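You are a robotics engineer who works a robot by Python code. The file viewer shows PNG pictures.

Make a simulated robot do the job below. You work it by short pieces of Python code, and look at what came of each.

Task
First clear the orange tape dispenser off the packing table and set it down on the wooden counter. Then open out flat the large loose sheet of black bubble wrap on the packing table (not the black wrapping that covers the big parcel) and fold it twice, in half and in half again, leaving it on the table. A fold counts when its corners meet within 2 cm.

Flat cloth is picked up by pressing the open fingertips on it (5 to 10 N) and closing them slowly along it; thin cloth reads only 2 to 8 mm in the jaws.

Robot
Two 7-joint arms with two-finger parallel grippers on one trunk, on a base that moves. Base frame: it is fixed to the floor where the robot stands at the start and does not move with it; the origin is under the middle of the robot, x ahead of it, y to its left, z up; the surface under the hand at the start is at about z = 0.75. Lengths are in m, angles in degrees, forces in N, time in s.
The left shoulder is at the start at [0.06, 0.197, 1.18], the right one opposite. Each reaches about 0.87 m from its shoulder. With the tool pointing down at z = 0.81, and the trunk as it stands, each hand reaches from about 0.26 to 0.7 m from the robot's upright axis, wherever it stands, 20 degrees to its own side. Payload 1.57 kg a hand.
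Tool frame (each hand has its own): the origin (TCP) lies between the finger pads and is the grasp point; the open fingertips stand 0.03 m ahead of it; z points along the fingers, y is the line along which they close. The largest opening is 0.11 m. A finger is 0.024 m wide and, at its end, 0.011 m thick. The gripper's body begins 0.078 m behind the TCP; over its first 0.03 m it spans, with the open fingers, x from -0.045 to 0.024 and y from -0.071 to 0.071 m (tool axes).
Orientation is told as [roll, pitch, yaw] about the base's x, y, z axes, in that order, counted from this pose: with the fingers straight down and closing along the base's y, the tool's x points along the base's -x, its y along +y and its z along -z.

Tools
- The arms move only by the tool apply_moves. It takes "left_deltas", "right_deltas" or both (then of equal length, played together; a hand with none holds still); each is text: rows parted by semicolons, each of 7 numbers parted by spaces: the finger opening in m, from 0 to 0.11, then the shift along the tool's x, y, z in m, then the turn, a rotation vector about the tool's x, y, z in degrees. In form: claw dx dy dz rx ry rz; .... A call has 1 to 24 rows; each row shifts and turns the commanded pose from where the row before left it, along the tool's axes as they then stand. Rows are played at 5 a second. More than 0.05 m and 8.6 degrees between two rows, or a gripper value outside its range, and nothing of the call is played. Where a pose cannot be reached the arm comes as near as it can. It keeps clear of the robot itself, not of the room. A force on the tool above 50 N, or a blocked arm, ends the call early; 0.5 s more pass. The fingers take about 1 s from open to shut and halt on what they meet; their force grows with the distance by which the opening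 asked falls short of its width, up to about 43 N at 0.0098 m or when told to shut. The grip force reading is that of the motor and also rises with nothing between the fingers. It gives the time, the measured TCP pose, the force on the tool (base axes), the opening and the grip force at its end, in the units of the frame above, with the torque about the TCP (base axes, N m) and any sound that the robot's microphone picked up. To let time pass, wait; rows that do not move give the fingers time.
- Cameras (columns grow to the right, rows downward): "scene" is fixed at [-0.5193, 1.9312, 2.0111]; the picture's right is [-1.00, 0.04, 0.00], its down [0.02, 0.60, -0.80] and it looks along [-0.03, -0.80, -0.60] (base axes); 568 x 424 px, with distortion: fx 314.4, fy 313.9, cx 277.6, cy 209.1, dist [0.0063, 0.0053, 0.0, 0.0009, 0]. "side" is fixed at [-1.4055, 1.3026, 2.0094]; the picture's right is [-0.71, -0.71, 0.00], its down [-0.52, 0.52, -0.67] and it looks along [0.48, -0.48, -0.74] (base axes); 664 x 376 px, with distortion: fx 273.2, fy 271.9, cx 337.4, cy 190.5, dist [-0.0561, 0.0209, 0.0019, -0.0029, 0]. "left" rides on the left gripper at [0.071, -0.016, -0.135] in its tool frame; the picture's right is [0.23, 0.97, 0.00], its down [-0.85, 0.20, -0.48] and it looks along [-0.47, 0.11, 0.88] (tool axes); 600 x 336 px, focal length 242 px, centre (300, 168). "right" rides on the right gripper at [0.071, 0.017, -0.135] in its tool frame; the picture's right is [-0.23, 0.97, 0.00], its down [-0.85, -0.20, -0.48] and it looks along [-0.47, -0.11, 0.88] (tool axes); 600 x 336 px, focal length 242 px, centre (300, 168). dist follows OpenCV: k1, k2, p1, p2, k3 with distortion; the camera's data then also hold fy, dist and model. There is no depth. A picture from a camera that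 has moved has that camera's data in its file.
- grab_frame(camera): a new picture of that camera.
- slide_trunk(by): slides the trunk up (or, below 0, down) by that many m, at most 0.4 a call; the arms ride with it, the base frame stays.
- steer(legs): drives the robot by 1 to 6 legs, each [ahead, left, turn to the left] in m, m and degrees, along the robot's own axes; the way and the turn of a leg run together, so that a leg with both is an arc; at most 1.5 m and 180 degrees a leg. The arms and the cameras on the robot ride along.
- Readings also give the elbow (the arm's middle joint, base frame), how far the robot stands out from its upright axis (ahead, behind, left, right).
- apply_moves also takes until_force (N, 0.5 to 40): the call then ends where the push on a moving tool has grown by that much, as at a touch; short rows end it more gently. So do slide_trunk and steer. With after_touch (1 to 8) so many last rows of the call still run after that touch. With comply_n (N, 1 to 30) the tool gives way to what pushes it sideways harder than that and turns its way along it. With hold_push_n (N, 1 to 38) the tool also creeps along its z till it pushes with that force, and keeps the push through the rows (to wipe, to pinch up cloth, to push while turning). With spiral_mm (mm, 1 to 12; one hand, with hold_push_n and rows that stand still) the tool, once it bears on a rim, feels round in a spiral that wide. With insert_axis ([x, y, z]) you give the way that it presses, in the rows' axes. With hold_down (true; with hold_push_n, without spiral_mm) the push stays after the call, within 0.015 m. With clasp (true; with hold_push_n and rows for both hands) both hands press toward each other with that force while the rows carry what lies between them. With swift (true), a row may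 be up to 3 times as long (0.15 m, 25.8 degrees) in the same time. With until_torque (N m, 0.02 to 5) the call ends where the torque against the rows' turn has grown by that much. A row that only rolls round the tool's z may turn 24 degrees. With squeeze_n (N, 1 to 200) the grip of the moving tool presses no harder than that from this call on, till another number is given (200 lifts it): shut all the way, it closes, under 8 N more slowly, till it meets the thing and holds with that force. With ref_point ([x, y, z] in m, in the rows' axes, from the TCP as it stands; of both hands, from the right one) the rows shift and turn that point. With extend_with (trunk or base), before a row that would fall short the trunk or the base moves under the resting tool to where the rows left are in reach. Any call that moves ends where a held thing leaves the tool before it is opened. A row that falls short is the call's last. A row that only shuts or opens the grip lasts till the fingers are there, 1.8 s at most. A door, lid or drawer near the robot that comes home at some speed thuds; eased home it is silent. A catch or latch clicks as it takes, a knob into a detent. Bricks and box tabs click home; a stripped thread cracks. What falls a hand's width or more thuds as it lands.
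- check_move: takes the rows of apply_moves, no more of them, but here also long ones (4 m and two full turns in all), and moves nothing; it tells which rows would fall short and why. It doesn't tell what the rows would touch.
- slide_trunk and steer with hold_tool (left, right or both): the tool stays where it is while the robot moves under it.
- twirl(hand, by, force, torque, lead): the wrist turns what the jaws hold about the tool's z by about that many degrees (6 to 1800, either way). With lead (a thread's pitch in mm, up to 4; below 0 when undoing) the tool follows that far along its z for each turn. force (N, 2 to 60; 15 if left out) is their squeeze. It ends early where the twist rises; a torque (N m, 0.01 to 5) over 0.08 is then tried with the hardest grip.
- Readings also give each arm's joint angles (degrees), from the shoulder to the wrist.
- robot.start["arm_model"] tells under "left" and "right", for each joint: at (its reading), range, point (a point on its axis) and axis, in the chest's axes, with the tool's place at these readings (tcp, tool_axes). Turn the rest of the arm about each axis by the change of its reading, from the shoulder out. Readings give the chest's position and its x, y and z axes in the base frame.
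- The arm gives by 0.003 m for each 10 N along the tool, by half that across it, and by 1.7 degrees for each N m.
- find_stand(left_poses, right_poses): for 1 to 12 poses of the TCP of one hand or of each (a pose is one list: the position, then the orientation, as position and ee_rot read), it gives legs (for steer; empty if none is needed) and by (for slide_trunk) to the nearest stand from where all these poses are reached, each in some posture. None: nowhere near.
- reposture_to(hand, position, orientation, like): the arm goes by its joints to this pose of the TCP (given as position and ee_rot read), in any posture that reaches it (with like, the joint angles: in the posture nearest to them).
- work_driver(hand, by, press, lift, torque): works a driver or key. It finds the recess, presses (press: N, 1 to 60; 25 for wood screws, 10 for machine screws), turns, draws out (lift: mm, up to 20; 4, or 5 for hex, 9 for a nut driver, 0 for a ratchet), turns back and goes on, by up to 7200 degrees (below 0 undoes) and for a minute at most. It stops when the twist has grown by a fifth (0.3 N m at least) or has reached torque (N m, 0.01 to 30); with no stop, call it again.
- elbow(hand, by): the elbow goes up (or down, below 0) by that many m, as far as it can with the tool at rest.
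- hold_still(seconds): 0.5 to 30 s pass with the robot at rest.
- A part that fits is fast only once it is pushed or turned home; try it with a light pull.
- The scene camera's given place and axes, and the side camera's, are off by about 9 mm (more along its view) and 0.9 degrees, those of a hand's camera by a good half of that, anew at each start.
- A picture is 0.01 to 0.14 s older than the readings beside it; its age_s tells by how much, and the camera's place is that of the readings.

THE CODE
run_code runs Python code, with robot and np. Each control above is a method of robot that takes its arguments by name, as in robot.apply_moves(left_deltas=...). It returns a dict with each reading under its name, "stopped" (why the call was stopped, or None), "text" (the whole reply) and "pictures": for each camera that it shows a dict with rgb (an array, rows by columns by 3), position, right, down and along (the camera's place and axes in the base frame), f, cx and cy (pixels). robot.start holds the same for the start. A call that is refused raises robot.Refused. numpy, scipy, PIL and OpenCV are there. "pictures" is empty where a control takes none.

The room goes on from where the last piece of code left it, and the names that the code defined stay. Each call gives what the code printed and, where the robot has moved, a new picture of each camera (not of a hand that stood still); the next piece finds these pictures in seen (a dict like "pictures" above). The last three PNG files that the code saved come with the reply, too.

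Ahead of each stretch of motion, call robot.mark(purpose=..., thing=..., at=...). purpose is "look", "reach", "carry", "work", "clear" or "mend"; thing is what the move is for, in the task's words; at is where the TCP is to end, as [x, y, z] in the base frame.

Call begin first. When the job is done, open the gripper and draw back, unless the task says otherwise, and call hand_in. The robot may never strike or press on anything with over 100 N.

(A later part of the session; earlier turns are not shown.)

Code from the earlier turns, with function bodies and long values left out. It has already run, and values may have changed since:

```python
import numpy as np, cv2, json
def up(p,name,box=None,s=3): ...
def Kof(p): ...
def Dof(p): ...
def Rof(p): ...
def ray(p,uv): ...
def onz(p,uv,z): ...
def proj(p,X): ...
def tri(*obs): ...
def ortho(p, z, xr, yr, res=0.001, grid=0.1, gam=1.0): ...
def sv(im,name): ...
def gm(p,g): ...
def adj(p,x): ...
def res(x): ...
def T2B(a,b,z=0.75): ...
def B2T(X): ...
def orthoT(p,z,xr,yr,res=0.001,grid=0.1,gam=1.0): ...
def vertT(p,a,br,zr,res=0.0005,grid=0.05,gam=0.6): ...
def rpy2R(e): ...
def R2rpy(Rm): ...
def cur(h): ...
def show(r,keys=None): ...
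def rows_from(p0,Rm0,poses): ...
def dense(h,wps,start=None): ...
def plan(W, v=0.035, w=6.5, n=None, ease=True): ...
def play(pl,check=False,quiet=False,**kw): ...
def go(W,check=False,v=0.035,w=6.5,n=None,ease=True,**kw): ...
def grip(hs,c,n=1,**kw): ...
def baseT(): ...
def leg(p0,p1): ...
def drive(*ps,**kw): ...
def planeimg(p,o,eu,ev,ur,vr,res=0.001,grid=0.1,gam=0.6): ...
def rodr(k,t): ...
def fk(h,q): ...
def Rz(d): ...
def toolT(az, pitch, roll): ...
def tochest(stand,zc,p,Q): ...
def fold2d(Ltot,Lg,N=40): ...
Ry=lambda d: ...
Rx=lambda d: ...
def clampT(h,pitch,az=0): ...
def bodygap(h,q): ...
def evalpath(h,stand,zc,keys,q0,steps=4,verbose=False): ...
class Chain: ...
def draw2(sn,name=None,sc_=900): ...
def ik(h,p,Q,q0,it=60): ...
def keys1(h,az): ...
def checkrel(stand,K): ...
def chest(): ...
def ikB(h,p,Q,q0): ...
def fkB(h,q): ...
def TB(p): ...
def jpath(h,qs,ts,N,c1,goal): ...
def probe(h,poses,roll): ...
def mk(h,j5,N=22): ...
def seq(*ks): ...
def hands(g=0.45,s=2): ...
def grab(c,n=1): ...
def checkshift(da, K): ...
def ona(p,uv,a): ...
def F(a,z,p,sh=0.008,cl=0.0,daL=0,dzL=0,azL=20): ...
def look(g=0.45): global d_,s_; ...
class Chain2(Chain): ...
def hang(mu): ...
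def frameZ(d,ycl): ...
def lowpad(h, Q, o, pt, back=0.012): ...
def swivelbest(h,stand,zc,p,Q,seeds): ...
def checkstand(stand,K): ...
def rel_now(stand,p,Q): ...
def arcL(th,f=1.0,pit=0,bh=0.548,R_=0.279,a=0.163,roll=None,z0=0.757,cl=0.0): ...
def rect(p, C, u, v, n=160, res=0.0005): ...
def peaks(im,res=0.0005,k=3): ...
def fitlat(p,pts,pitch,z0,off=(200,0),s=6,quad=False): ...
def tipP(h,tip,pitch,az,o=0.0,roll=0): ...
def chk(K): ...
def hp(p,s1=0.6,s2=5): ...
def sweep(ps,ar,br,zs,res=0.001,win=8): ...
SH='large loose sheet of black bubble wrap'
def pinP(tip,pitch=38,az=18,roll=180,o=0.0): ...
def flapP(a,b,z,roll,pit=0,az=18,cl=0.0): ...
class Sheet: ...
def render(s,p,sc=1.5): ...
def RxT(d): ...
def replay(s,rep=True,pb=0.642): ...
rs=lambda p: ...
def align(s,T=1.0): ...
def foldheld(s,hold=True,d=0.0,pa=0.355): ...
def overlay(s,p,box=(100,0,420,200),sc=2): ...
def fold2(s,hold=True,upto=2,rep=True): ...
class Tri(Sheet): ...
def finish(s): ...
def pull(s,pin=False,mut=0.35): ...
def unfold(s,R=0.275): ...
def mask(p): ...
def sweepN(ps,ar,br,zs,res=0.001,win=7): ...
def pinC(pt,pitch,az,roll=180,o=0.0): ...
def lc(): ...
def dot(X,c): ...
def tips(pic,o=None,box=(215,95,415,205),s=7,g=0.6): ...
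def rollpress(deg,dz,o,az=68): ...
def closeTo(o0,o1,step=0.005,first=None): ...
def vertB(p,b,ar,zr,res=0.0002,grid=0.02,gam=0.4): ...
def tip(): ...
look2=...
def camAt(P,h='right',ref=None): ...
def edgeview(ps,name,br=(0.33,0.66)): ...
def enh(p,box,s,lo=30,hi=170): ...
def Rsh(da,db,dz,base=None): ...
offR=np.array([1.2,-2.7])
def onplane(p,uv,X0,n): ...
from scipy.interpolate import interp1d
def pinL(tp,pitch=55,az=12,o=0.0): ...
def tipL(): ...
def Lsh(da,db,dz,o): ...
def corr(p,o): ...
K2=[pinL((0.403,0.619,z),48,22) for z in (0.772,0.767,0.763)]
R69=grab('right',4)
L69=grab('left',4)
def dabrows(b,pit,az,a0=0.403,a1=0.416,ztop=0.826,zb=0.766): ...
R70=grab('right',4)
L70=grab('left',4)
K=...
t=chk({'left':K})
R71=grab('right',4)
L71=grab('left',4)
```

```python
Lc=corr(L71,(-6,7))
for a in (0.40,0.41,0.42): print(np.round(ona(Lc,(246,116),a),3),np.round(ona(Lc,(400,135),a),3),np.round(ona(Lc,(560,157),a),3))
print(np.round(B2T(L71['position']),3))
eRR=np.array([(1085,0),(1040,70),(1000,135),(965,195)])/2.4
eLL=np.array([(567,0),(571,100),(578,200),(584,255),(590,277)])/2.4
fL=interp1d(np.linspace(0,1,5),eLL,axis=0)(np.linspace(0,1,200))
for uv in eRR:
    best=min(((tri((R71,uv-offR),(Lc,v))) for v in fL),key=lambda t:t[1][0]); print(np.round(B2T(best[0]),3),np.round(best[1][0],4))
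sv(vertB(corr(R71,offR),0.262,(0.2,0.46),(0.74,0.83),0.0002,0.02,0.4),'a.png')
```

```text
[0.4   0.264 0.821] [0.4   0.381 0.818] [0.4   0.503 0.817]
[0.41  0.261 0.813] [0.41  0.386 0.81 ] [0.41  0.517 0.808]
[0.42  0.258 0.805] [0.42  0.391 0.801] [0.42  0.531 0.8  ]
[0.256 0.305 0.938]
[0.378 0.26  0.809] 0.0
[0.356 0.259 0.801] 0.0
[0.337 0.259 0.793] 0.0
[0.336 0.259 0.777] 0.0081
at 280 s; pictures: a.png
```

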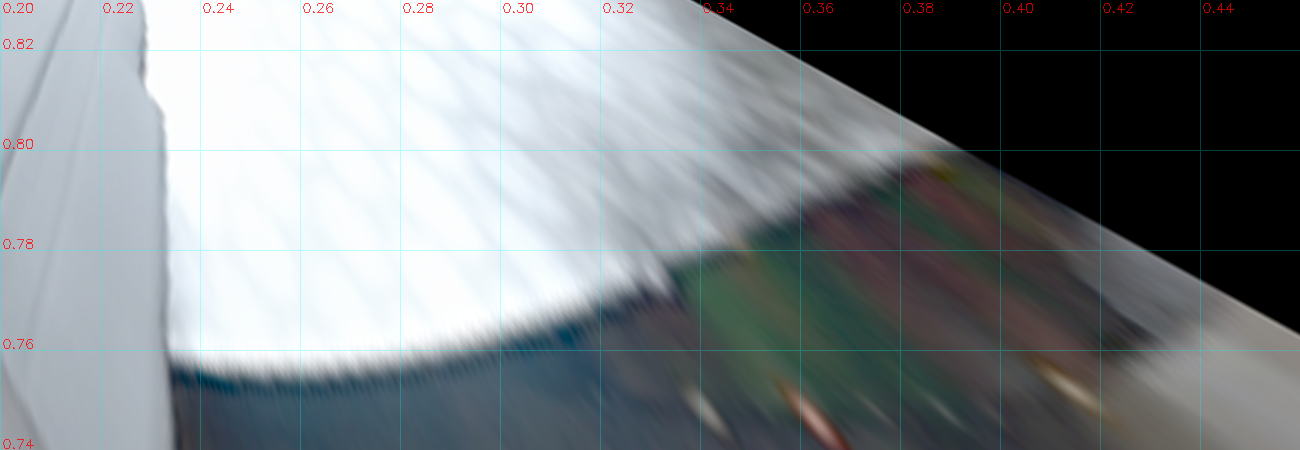

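```python
K=[pinL((0.407,0.291,0.824),56,-8)]+dabrows(0.286,57,-8,0.409,0.419,0.812,0.7665)[0:1]+[pinL((0.413,0.286,0.796),57,-8),pinL((0.417,0.286,0.781),57,-8),pinL((0.419,0.286,0.771),57,-8),pinL((0.419,0.286,0.7665),57,-8)]
t=chk({'left':K}); print(t)
robot.mark(purpose='work',thing=SH,at=[float(x) for x in K[-1][0]])
r=play({'left':K})
print(np.round(tipL(),4),np.round(tip(),4))
R72=grab('right',4); L72=grab('left',4)
sv(cv2.resize(gm(R72,0.55),None,fx=2.4,fy=2.4,interpolation=cv2.INTER_CUBIC),'b.png')
sv(cv2.resize(gm(L72,0.5),None,fx=2.4,fy=2.4,interpolation=cv2.INTER_CUBIC),'c.png')
sv(orthoT(corr(L72,(-6,7)),0.763,(0.33,0.5),(0.2,0.45),0.0002,0.01,0.5),'a.png')
```

```text
every row is in reach
t 281.2 stopped: None base [-0.1294, 0.2728, -25.4] chest z 1.1738
  left T [0.4131 0.286  0.7959] rpy [-0.4, -32.9, -44.7] F [0.0, 1.1, 0.0] open 0.0 gf 33.1 q [16.7, 95.4, 65.4, 67.7, 67.7, -39.3, -131.2]
  right T [0.2225 0.2733 0.791 ] rpy [0.1, 56.1, -168.6] F [-0.3, 1.0, 4.0] open 0.0 gf 27.0 q [26.1, 91.8, 42.9, 115.5, -12.9, -50.2, 117.0]
   left joints allow a turn about the tool's z of: [40.0, -160.0]
[0.4192 0.2849 0.7642] [0.2348 0.2867 0.7643]
at 281 s; pictures: scene, left, side, b.png, c.png, a.png
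```

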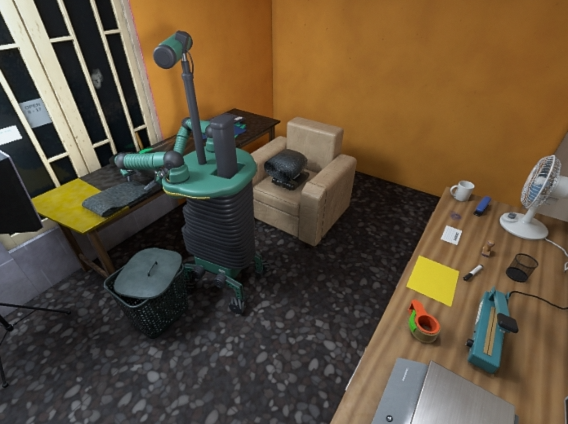

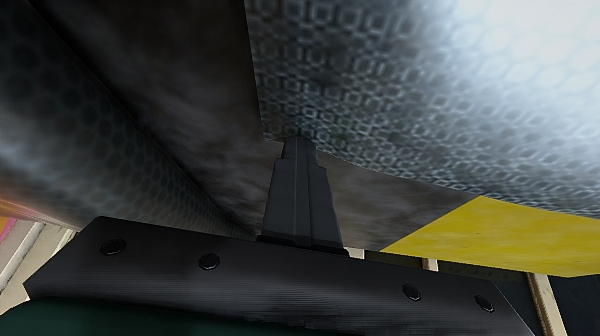

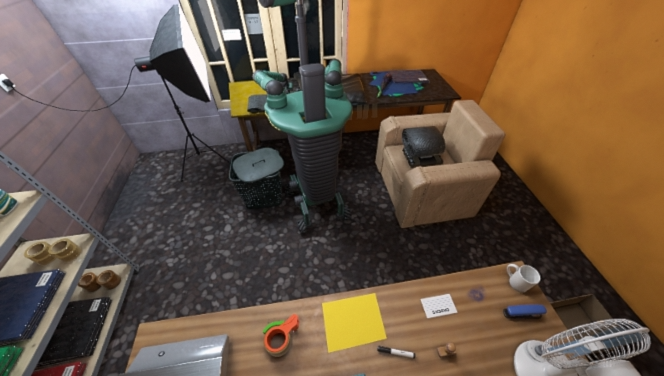

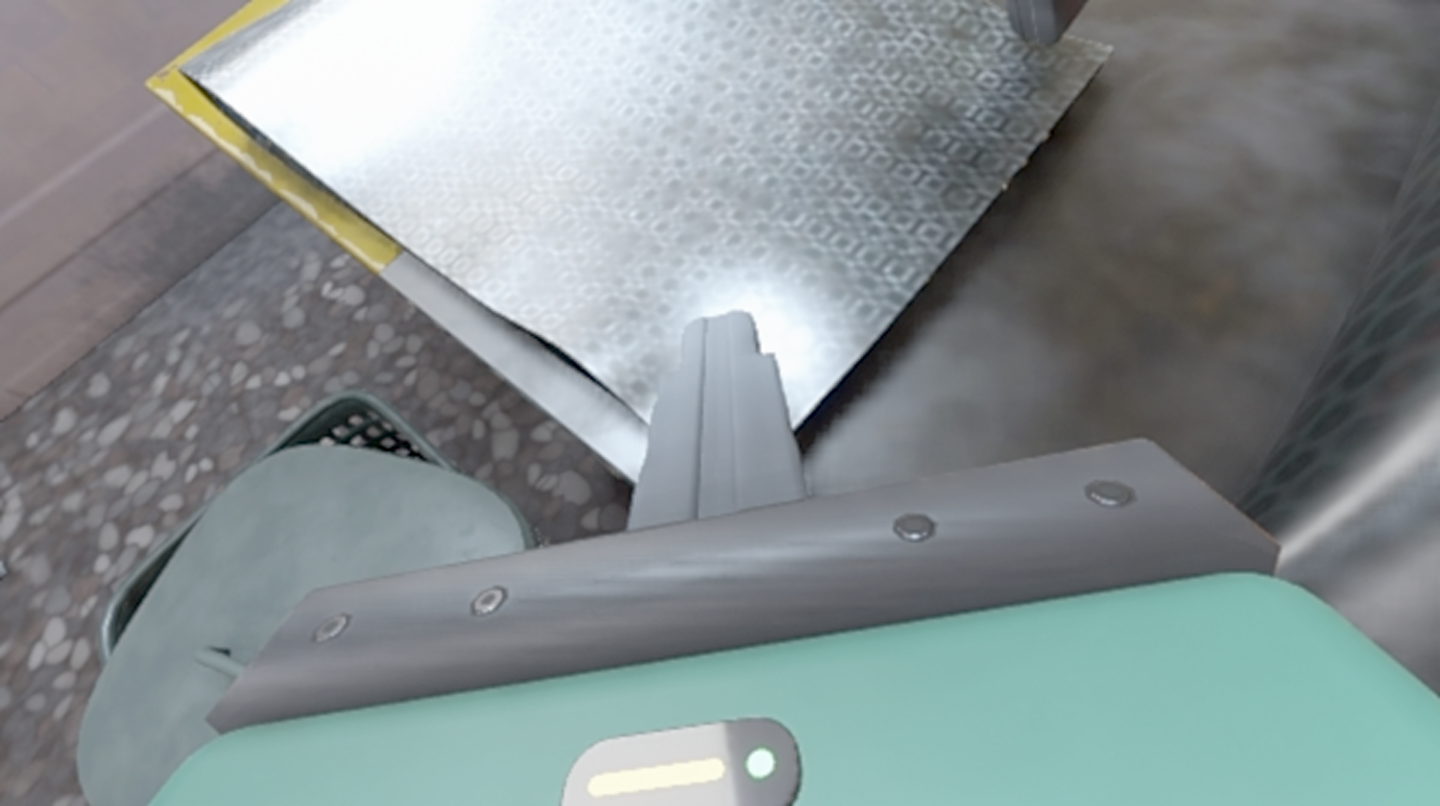

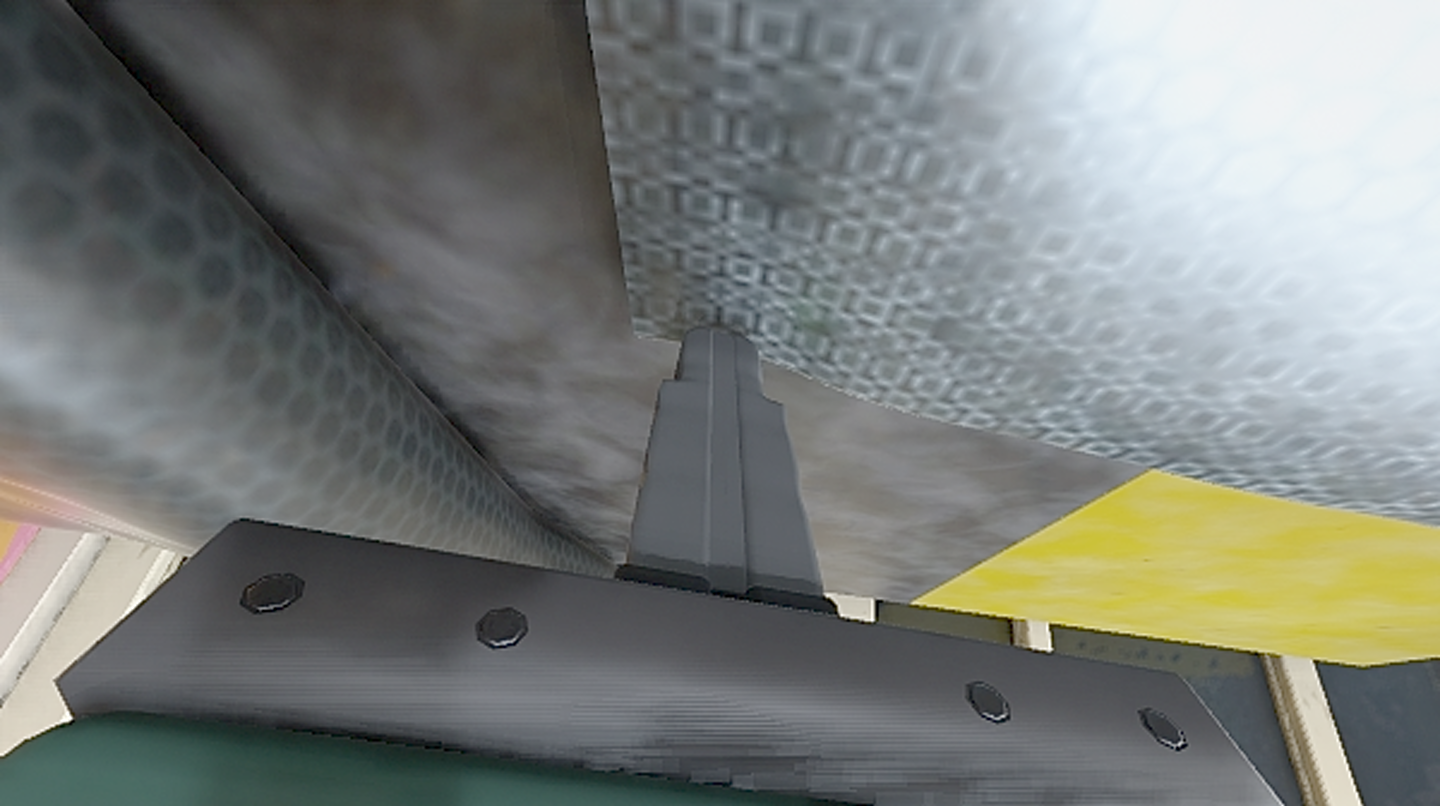

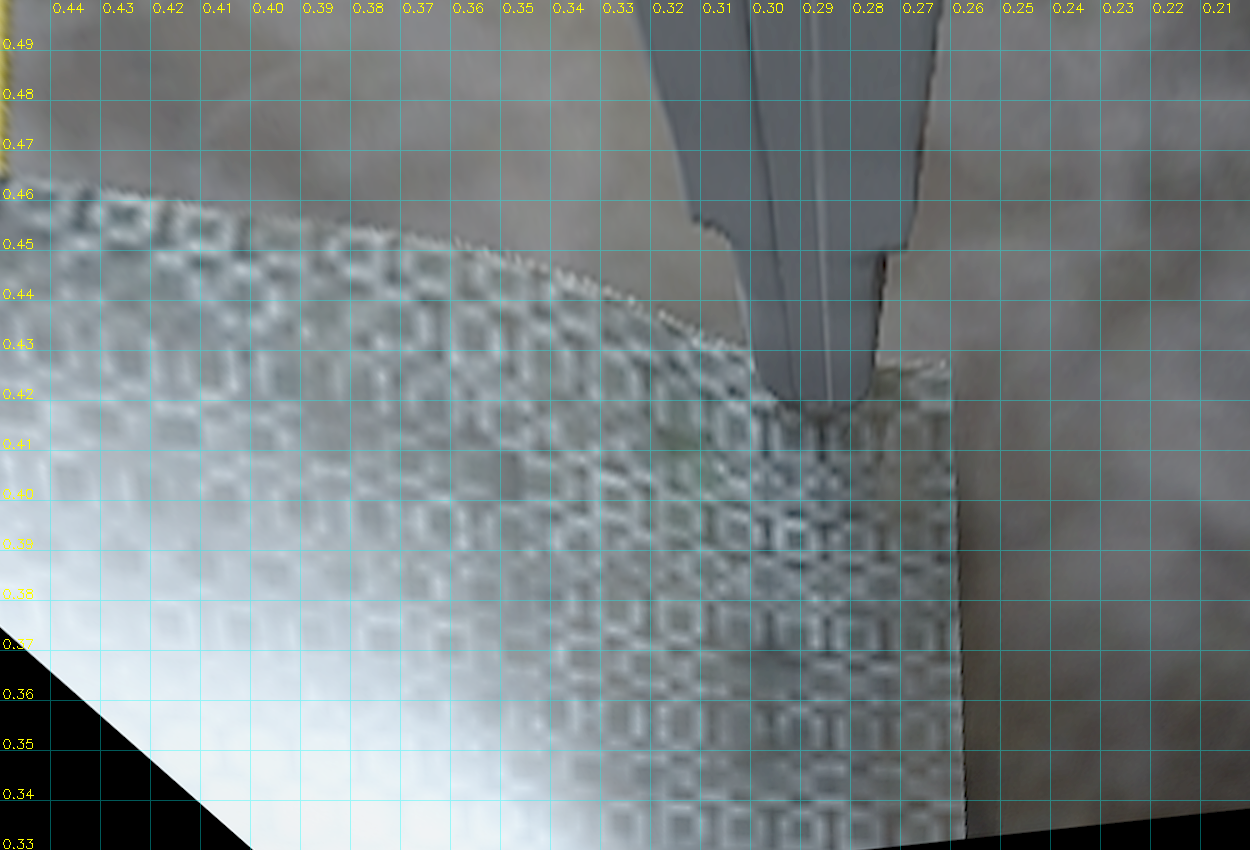

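```python
K=[pinL((0.4185,0.285,0.775),57,-8),pinL((0.416,0.288,0.797),57,-8),pinL((0.411,0.300,0.822),56,-7),pinL((0.402,0.322,0.842),56,-5),pinL((0.395,0.338,0.850),55,-4)]
robot.mark(purpose='clear',thing=SH,at=[float(x) for x in K[-1][0]])
r=play({'left':K})
R73=grab('right',6); L73=grab('left',4)
sv(cv2.resize(gm(R73,0.55),None,fx=2.4,fy=2.4,interpolation=cv2.INTER_CUBIC),'b.png')
up(gm(R73,0.4),'c.png',(330,0,500,140),8)
s10,d10=look2()
Lc=corr(L73,(-6,7))
```

```text
t 282.7 stopped: None base [-0.1294, 0.2728, -25.4] chest z 1.1786
  left T [0.3878 0.3391 0.883 ] rpy [0.2, -35.3, -40.2] F [0.4, -0.6, -0.1] open 0.0 gf 32.7 q [29.3, 85.1, 68.2, 86.8, 64.2, -45.1, -121.3]
  right T [0.2225 0.2733 0.7909] rpy [0.1, 56.1, -168.6] F [0.4, 0.3, 4.6] open 0.0 gf 27.4 q [26.0, 92.6, 42.6, 114.8, -13.5, -50.1, 117.2]
   left joints allow a turn about the tool's z of: [60.0, -190.0]
at 283 s; pictures: scene, left, side, b.png, c.png, a.png
```

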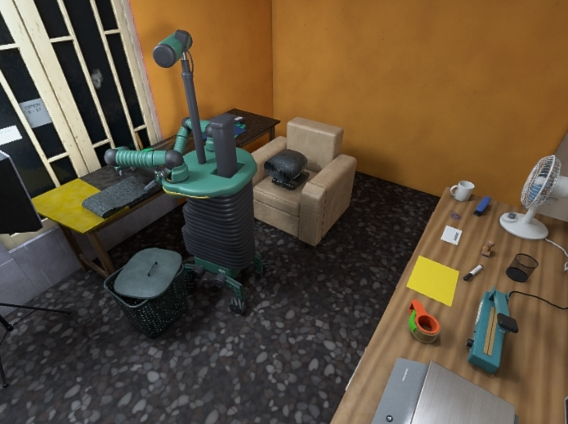

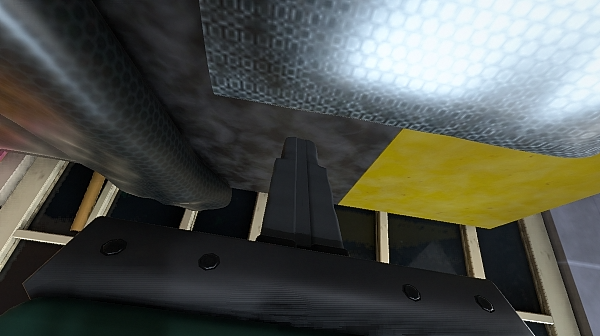

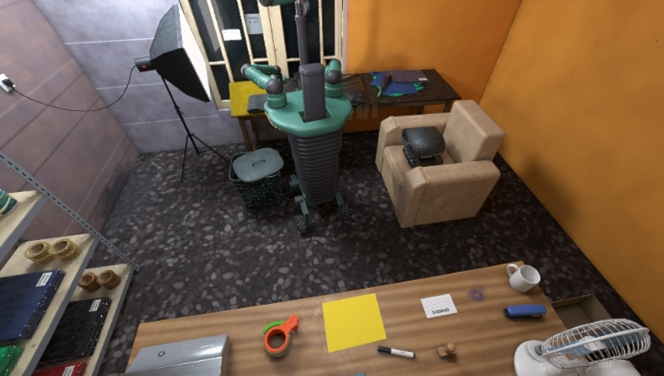

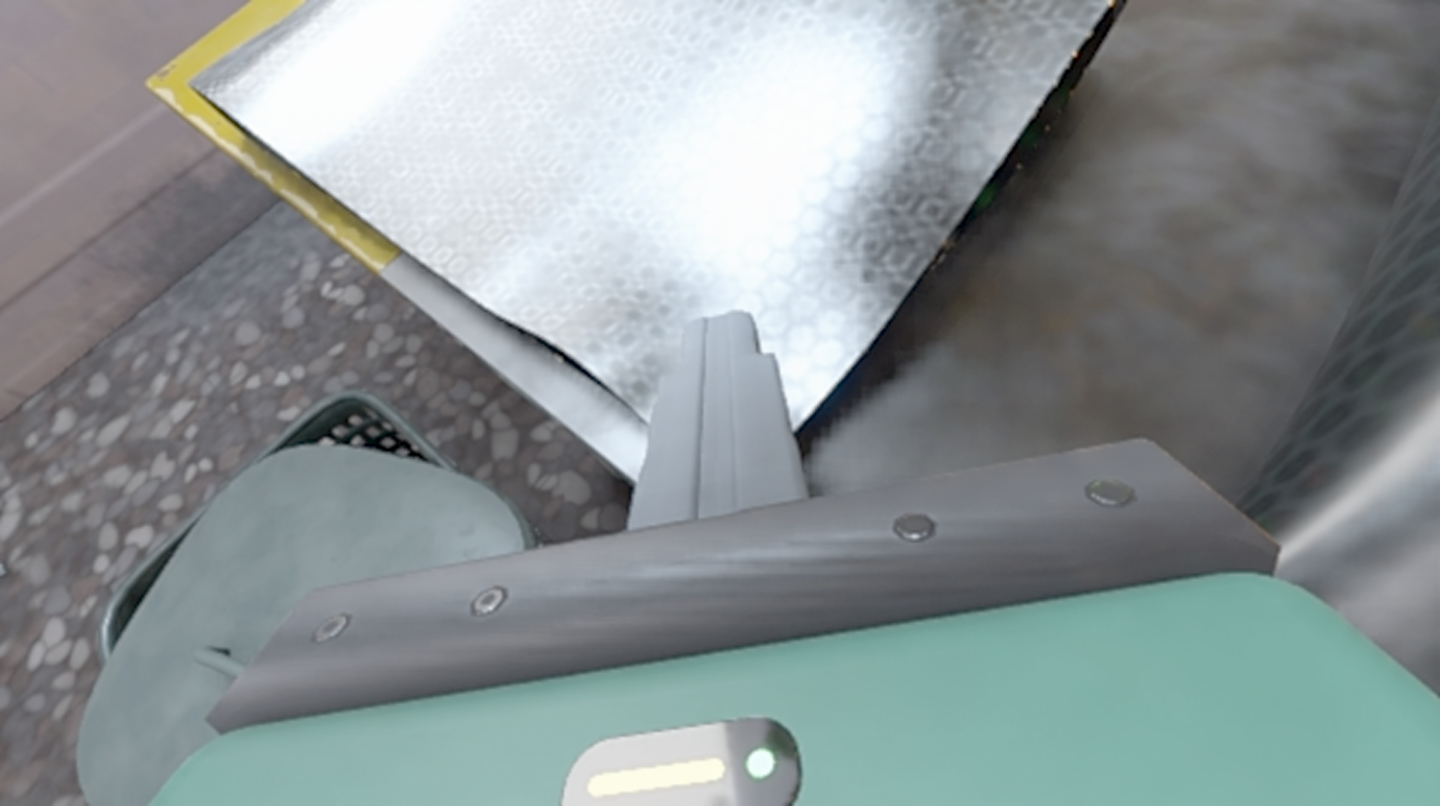

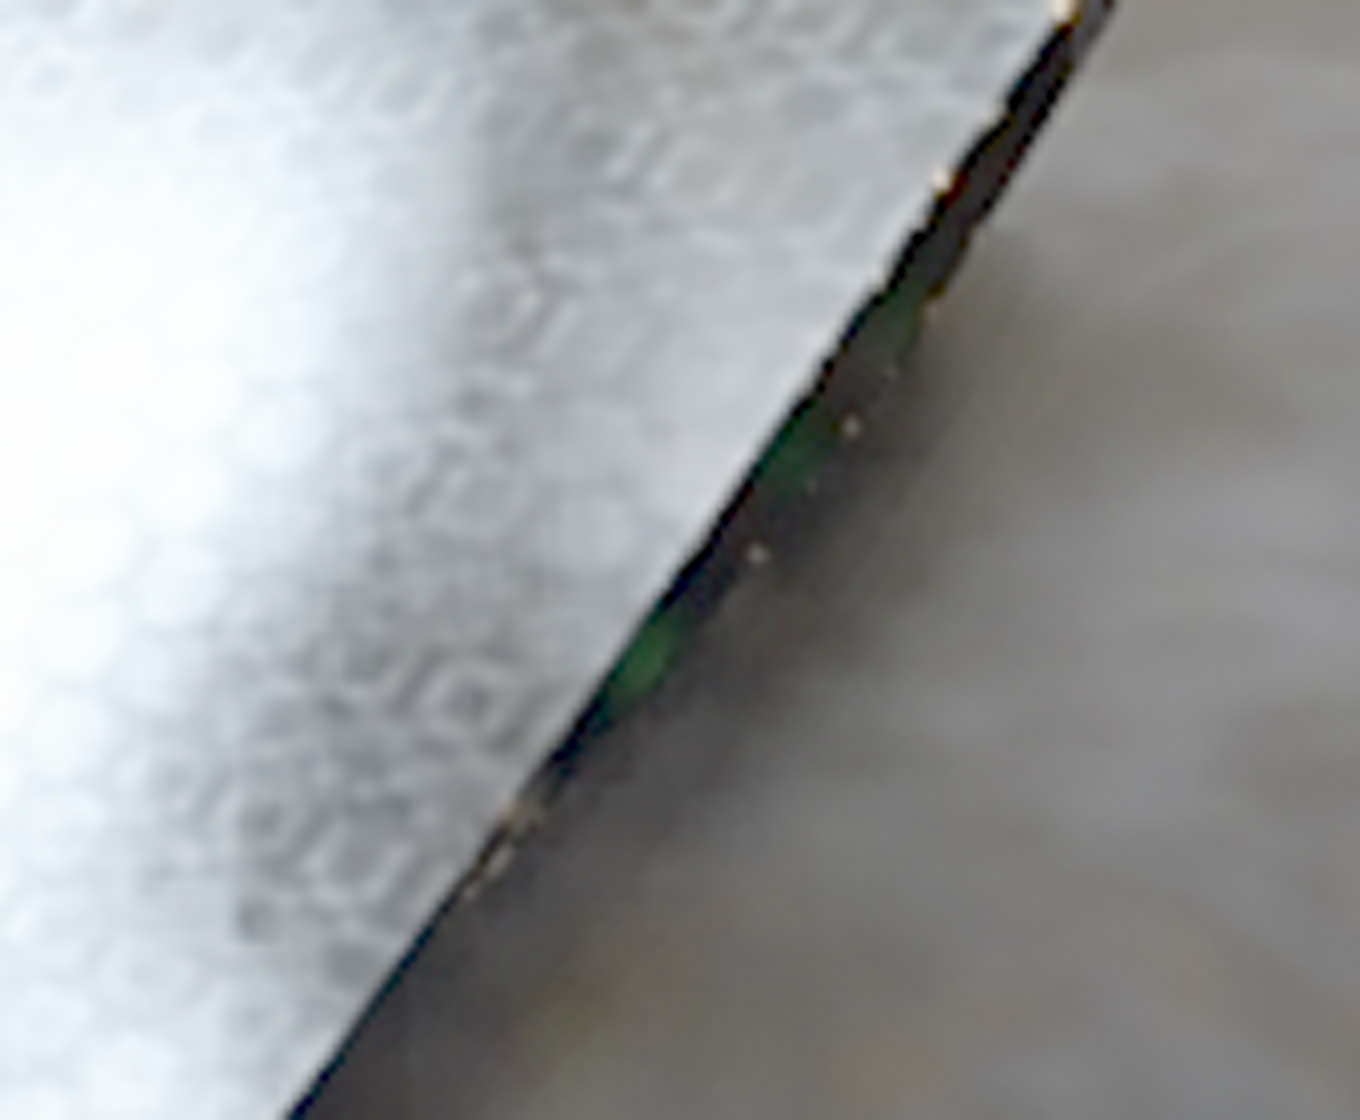

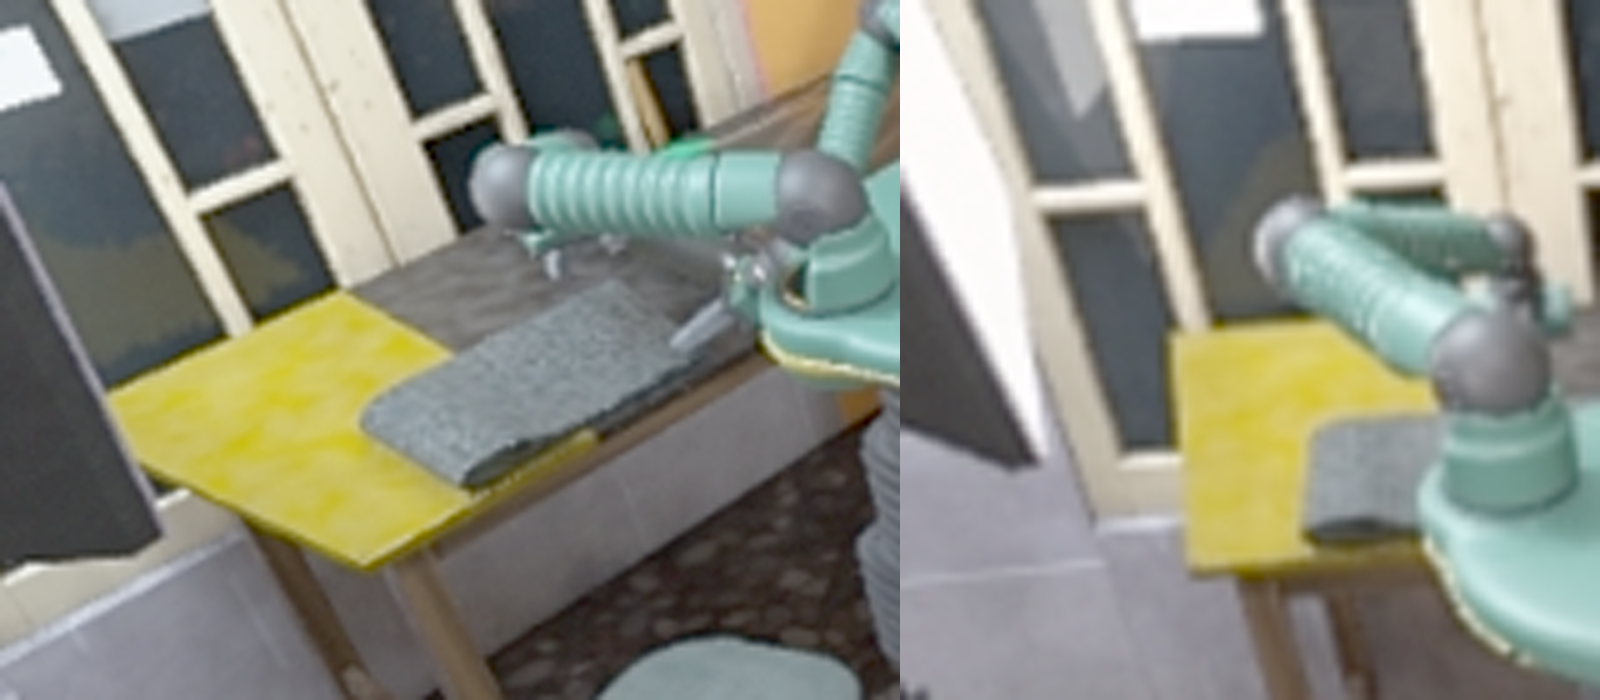

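```python
WR=[pinP((0.2345,0.286,0.779),34,48),pinP((0.222,0.266,0.799),29,48,180,0.02),pinP((0.185,0.205,0.800),14,50,180,0.1)]
r=go({'right':WR},check=True,v=0.02,w=4)
if 'every' in r['text']:
    robot.mark(purpose='clear',thing=SH,at=[float(x) for x in WR[-1][0]])
    r=go({'right':WR},v=0.02,w=4)
    R74=grab('right',8)
    sv(cv2.resize(gm(R74,0.55),None,fx=2.4,fy=2.4,interpolation=cv2.INTER_CUBIC),'b.png')
    up(gm(R74,0.45),'c.png',(240,20,430,170),7)
    s11,d11=look2()
```

```text
9 every row is in reach
t 285.6 stopped: None base [-0.1294, 0.2728, -25.4] chest z 1.178
  left T [0.3875 0.3379 0.8828] rpy [0.2, -35.2, -40.3] F [-0.8, -0.1, -0.1] open 0.0 gf 34.1 q [29.3, 85.2, 68.1, 86.6, 64.3, -45.1, -121.4]
  right T [0.1663 0.1842 0.816 ] rpy [-0.4, 76.0, -166.6] F [-0.1, -0.5, 0.1] open 0.0995 gf 0.0 q [49.1, 100.7, 28.3, 123.2, -60.3, -59.1, 126.8]
   right joints allow a turn about the tool's z of: [140.0, -280.0]
at 286 s; pictures: scene, right, side, b.png, c.png, a.png
```

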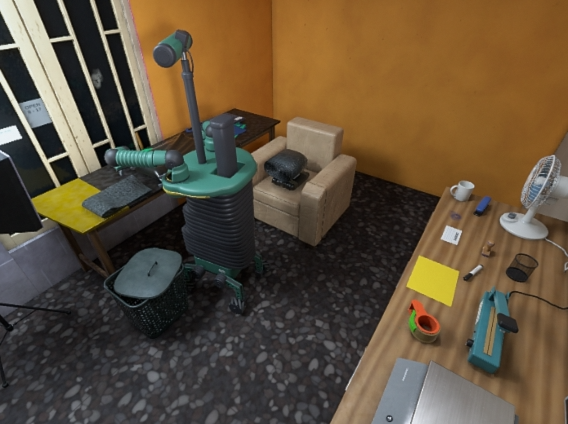

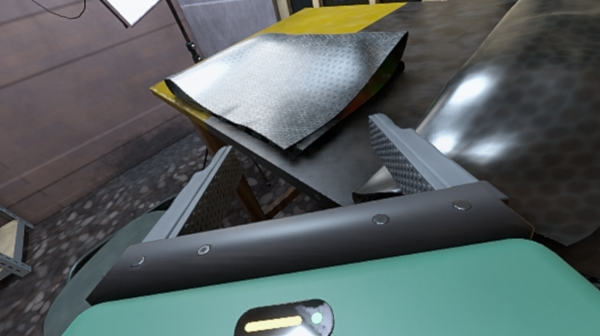

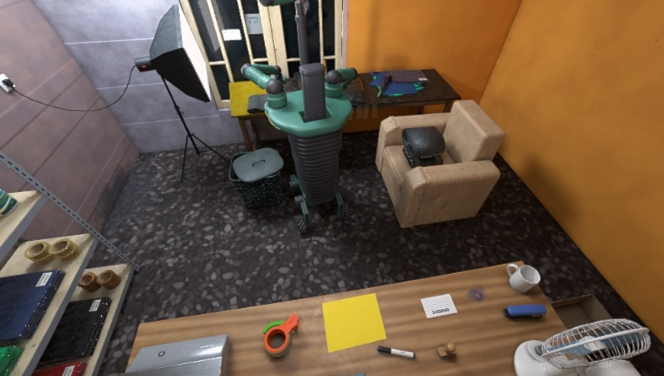

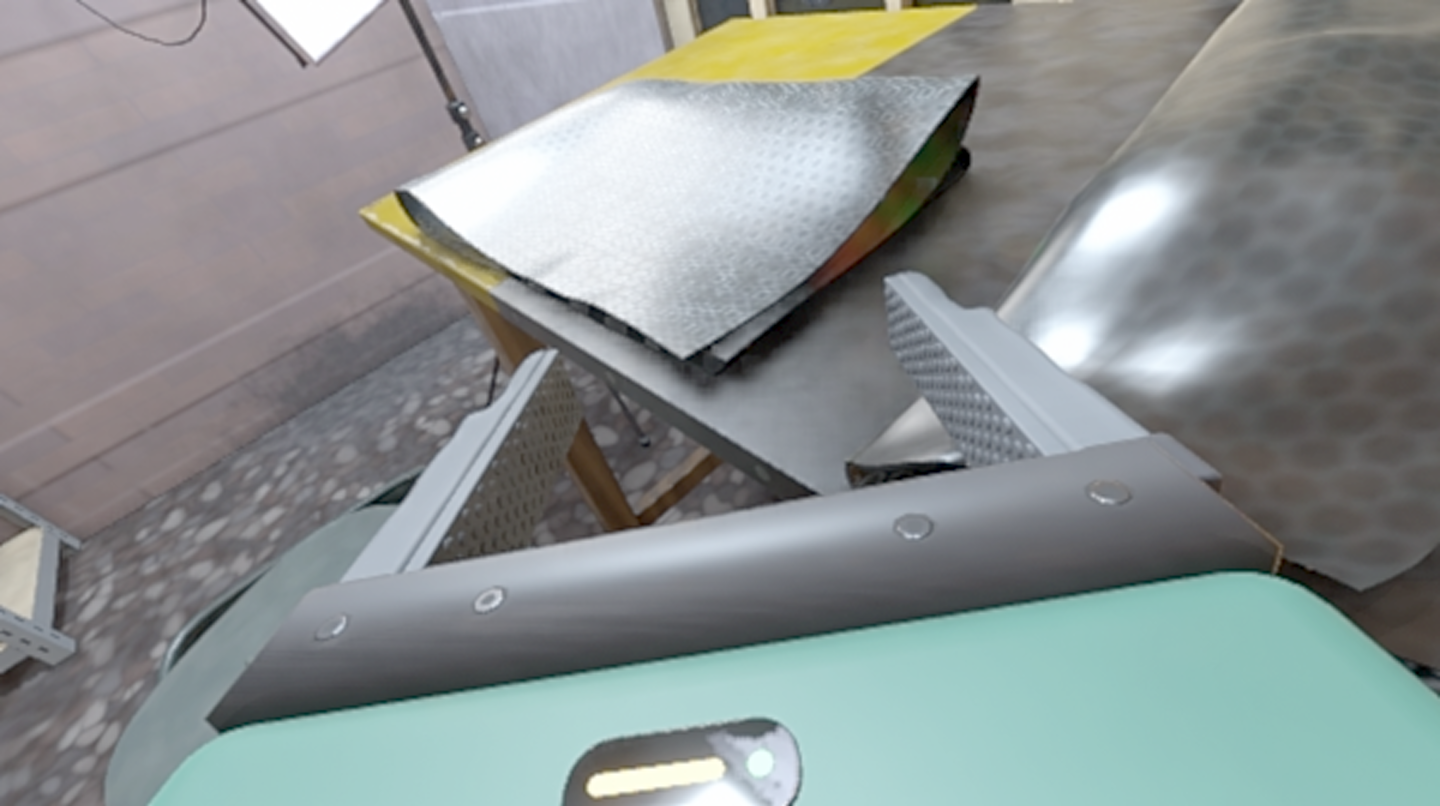

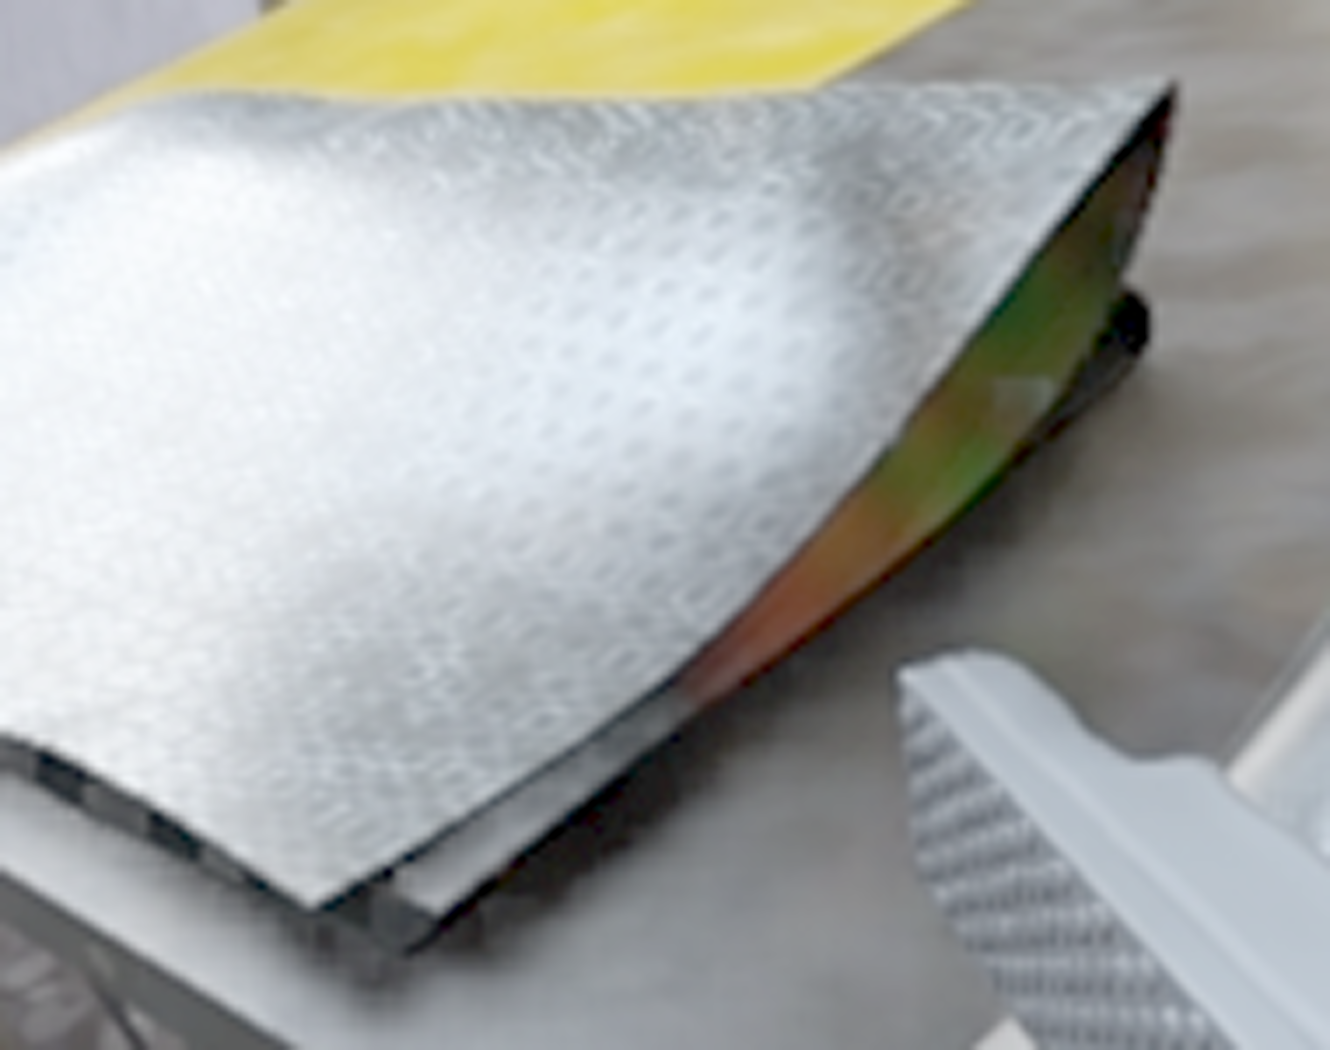

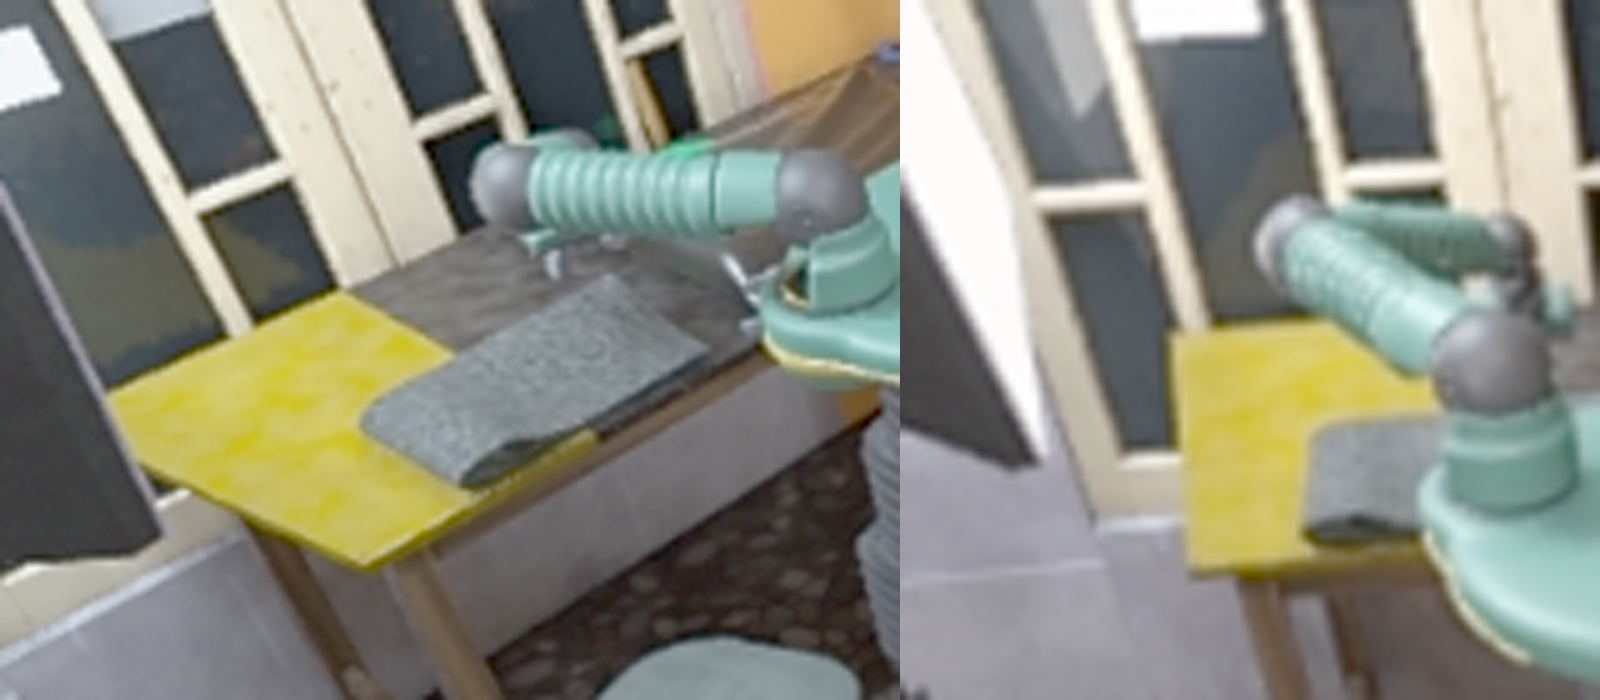

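```python
R74=grab('right',16); s11=grab('scene',16); L74=grab('left',4)
up(gm(R74,0.33),'a.png',(262,125,330,175),20)
up(gm(s11,0.5),'b.png',(105,165,165,210),22)
print(np.round(B2T(R74['position']),3))
for nm,uv,zs in (('L4',(285,149.7),(0.764,0.77,0.776)),('L3',(302,150.7),(0.7605,0.766)),('L2',(298.5,155.7),(0.757,0.76))):
    print(nm,[np.round(B2T(onz(R74,np.array(uv)-offR,z)),4).tolist() for z in zs])
sv(vertB(corr(R74,offR),0.261,(0.19,0.46),(0.74,0.84),0.0002,0.01,0.4),'c.png')
```

```text
[0.108 0.086 0.919]
L4 [[0.2048, 0.2673, 0.764], [0.2011, 0.2603, 0.77], [0.1973, 0.2533, 0.776]]
L3 [[0.2162, 0.2536, 0.7605], [0.2124, 0.2478, 0.766]]
L2 [[0.2108, 0.2546, 0.757], [0.2089, 0.2515, 0.76]]
at 286 s; pictures: a.png, b.png, c.png
```

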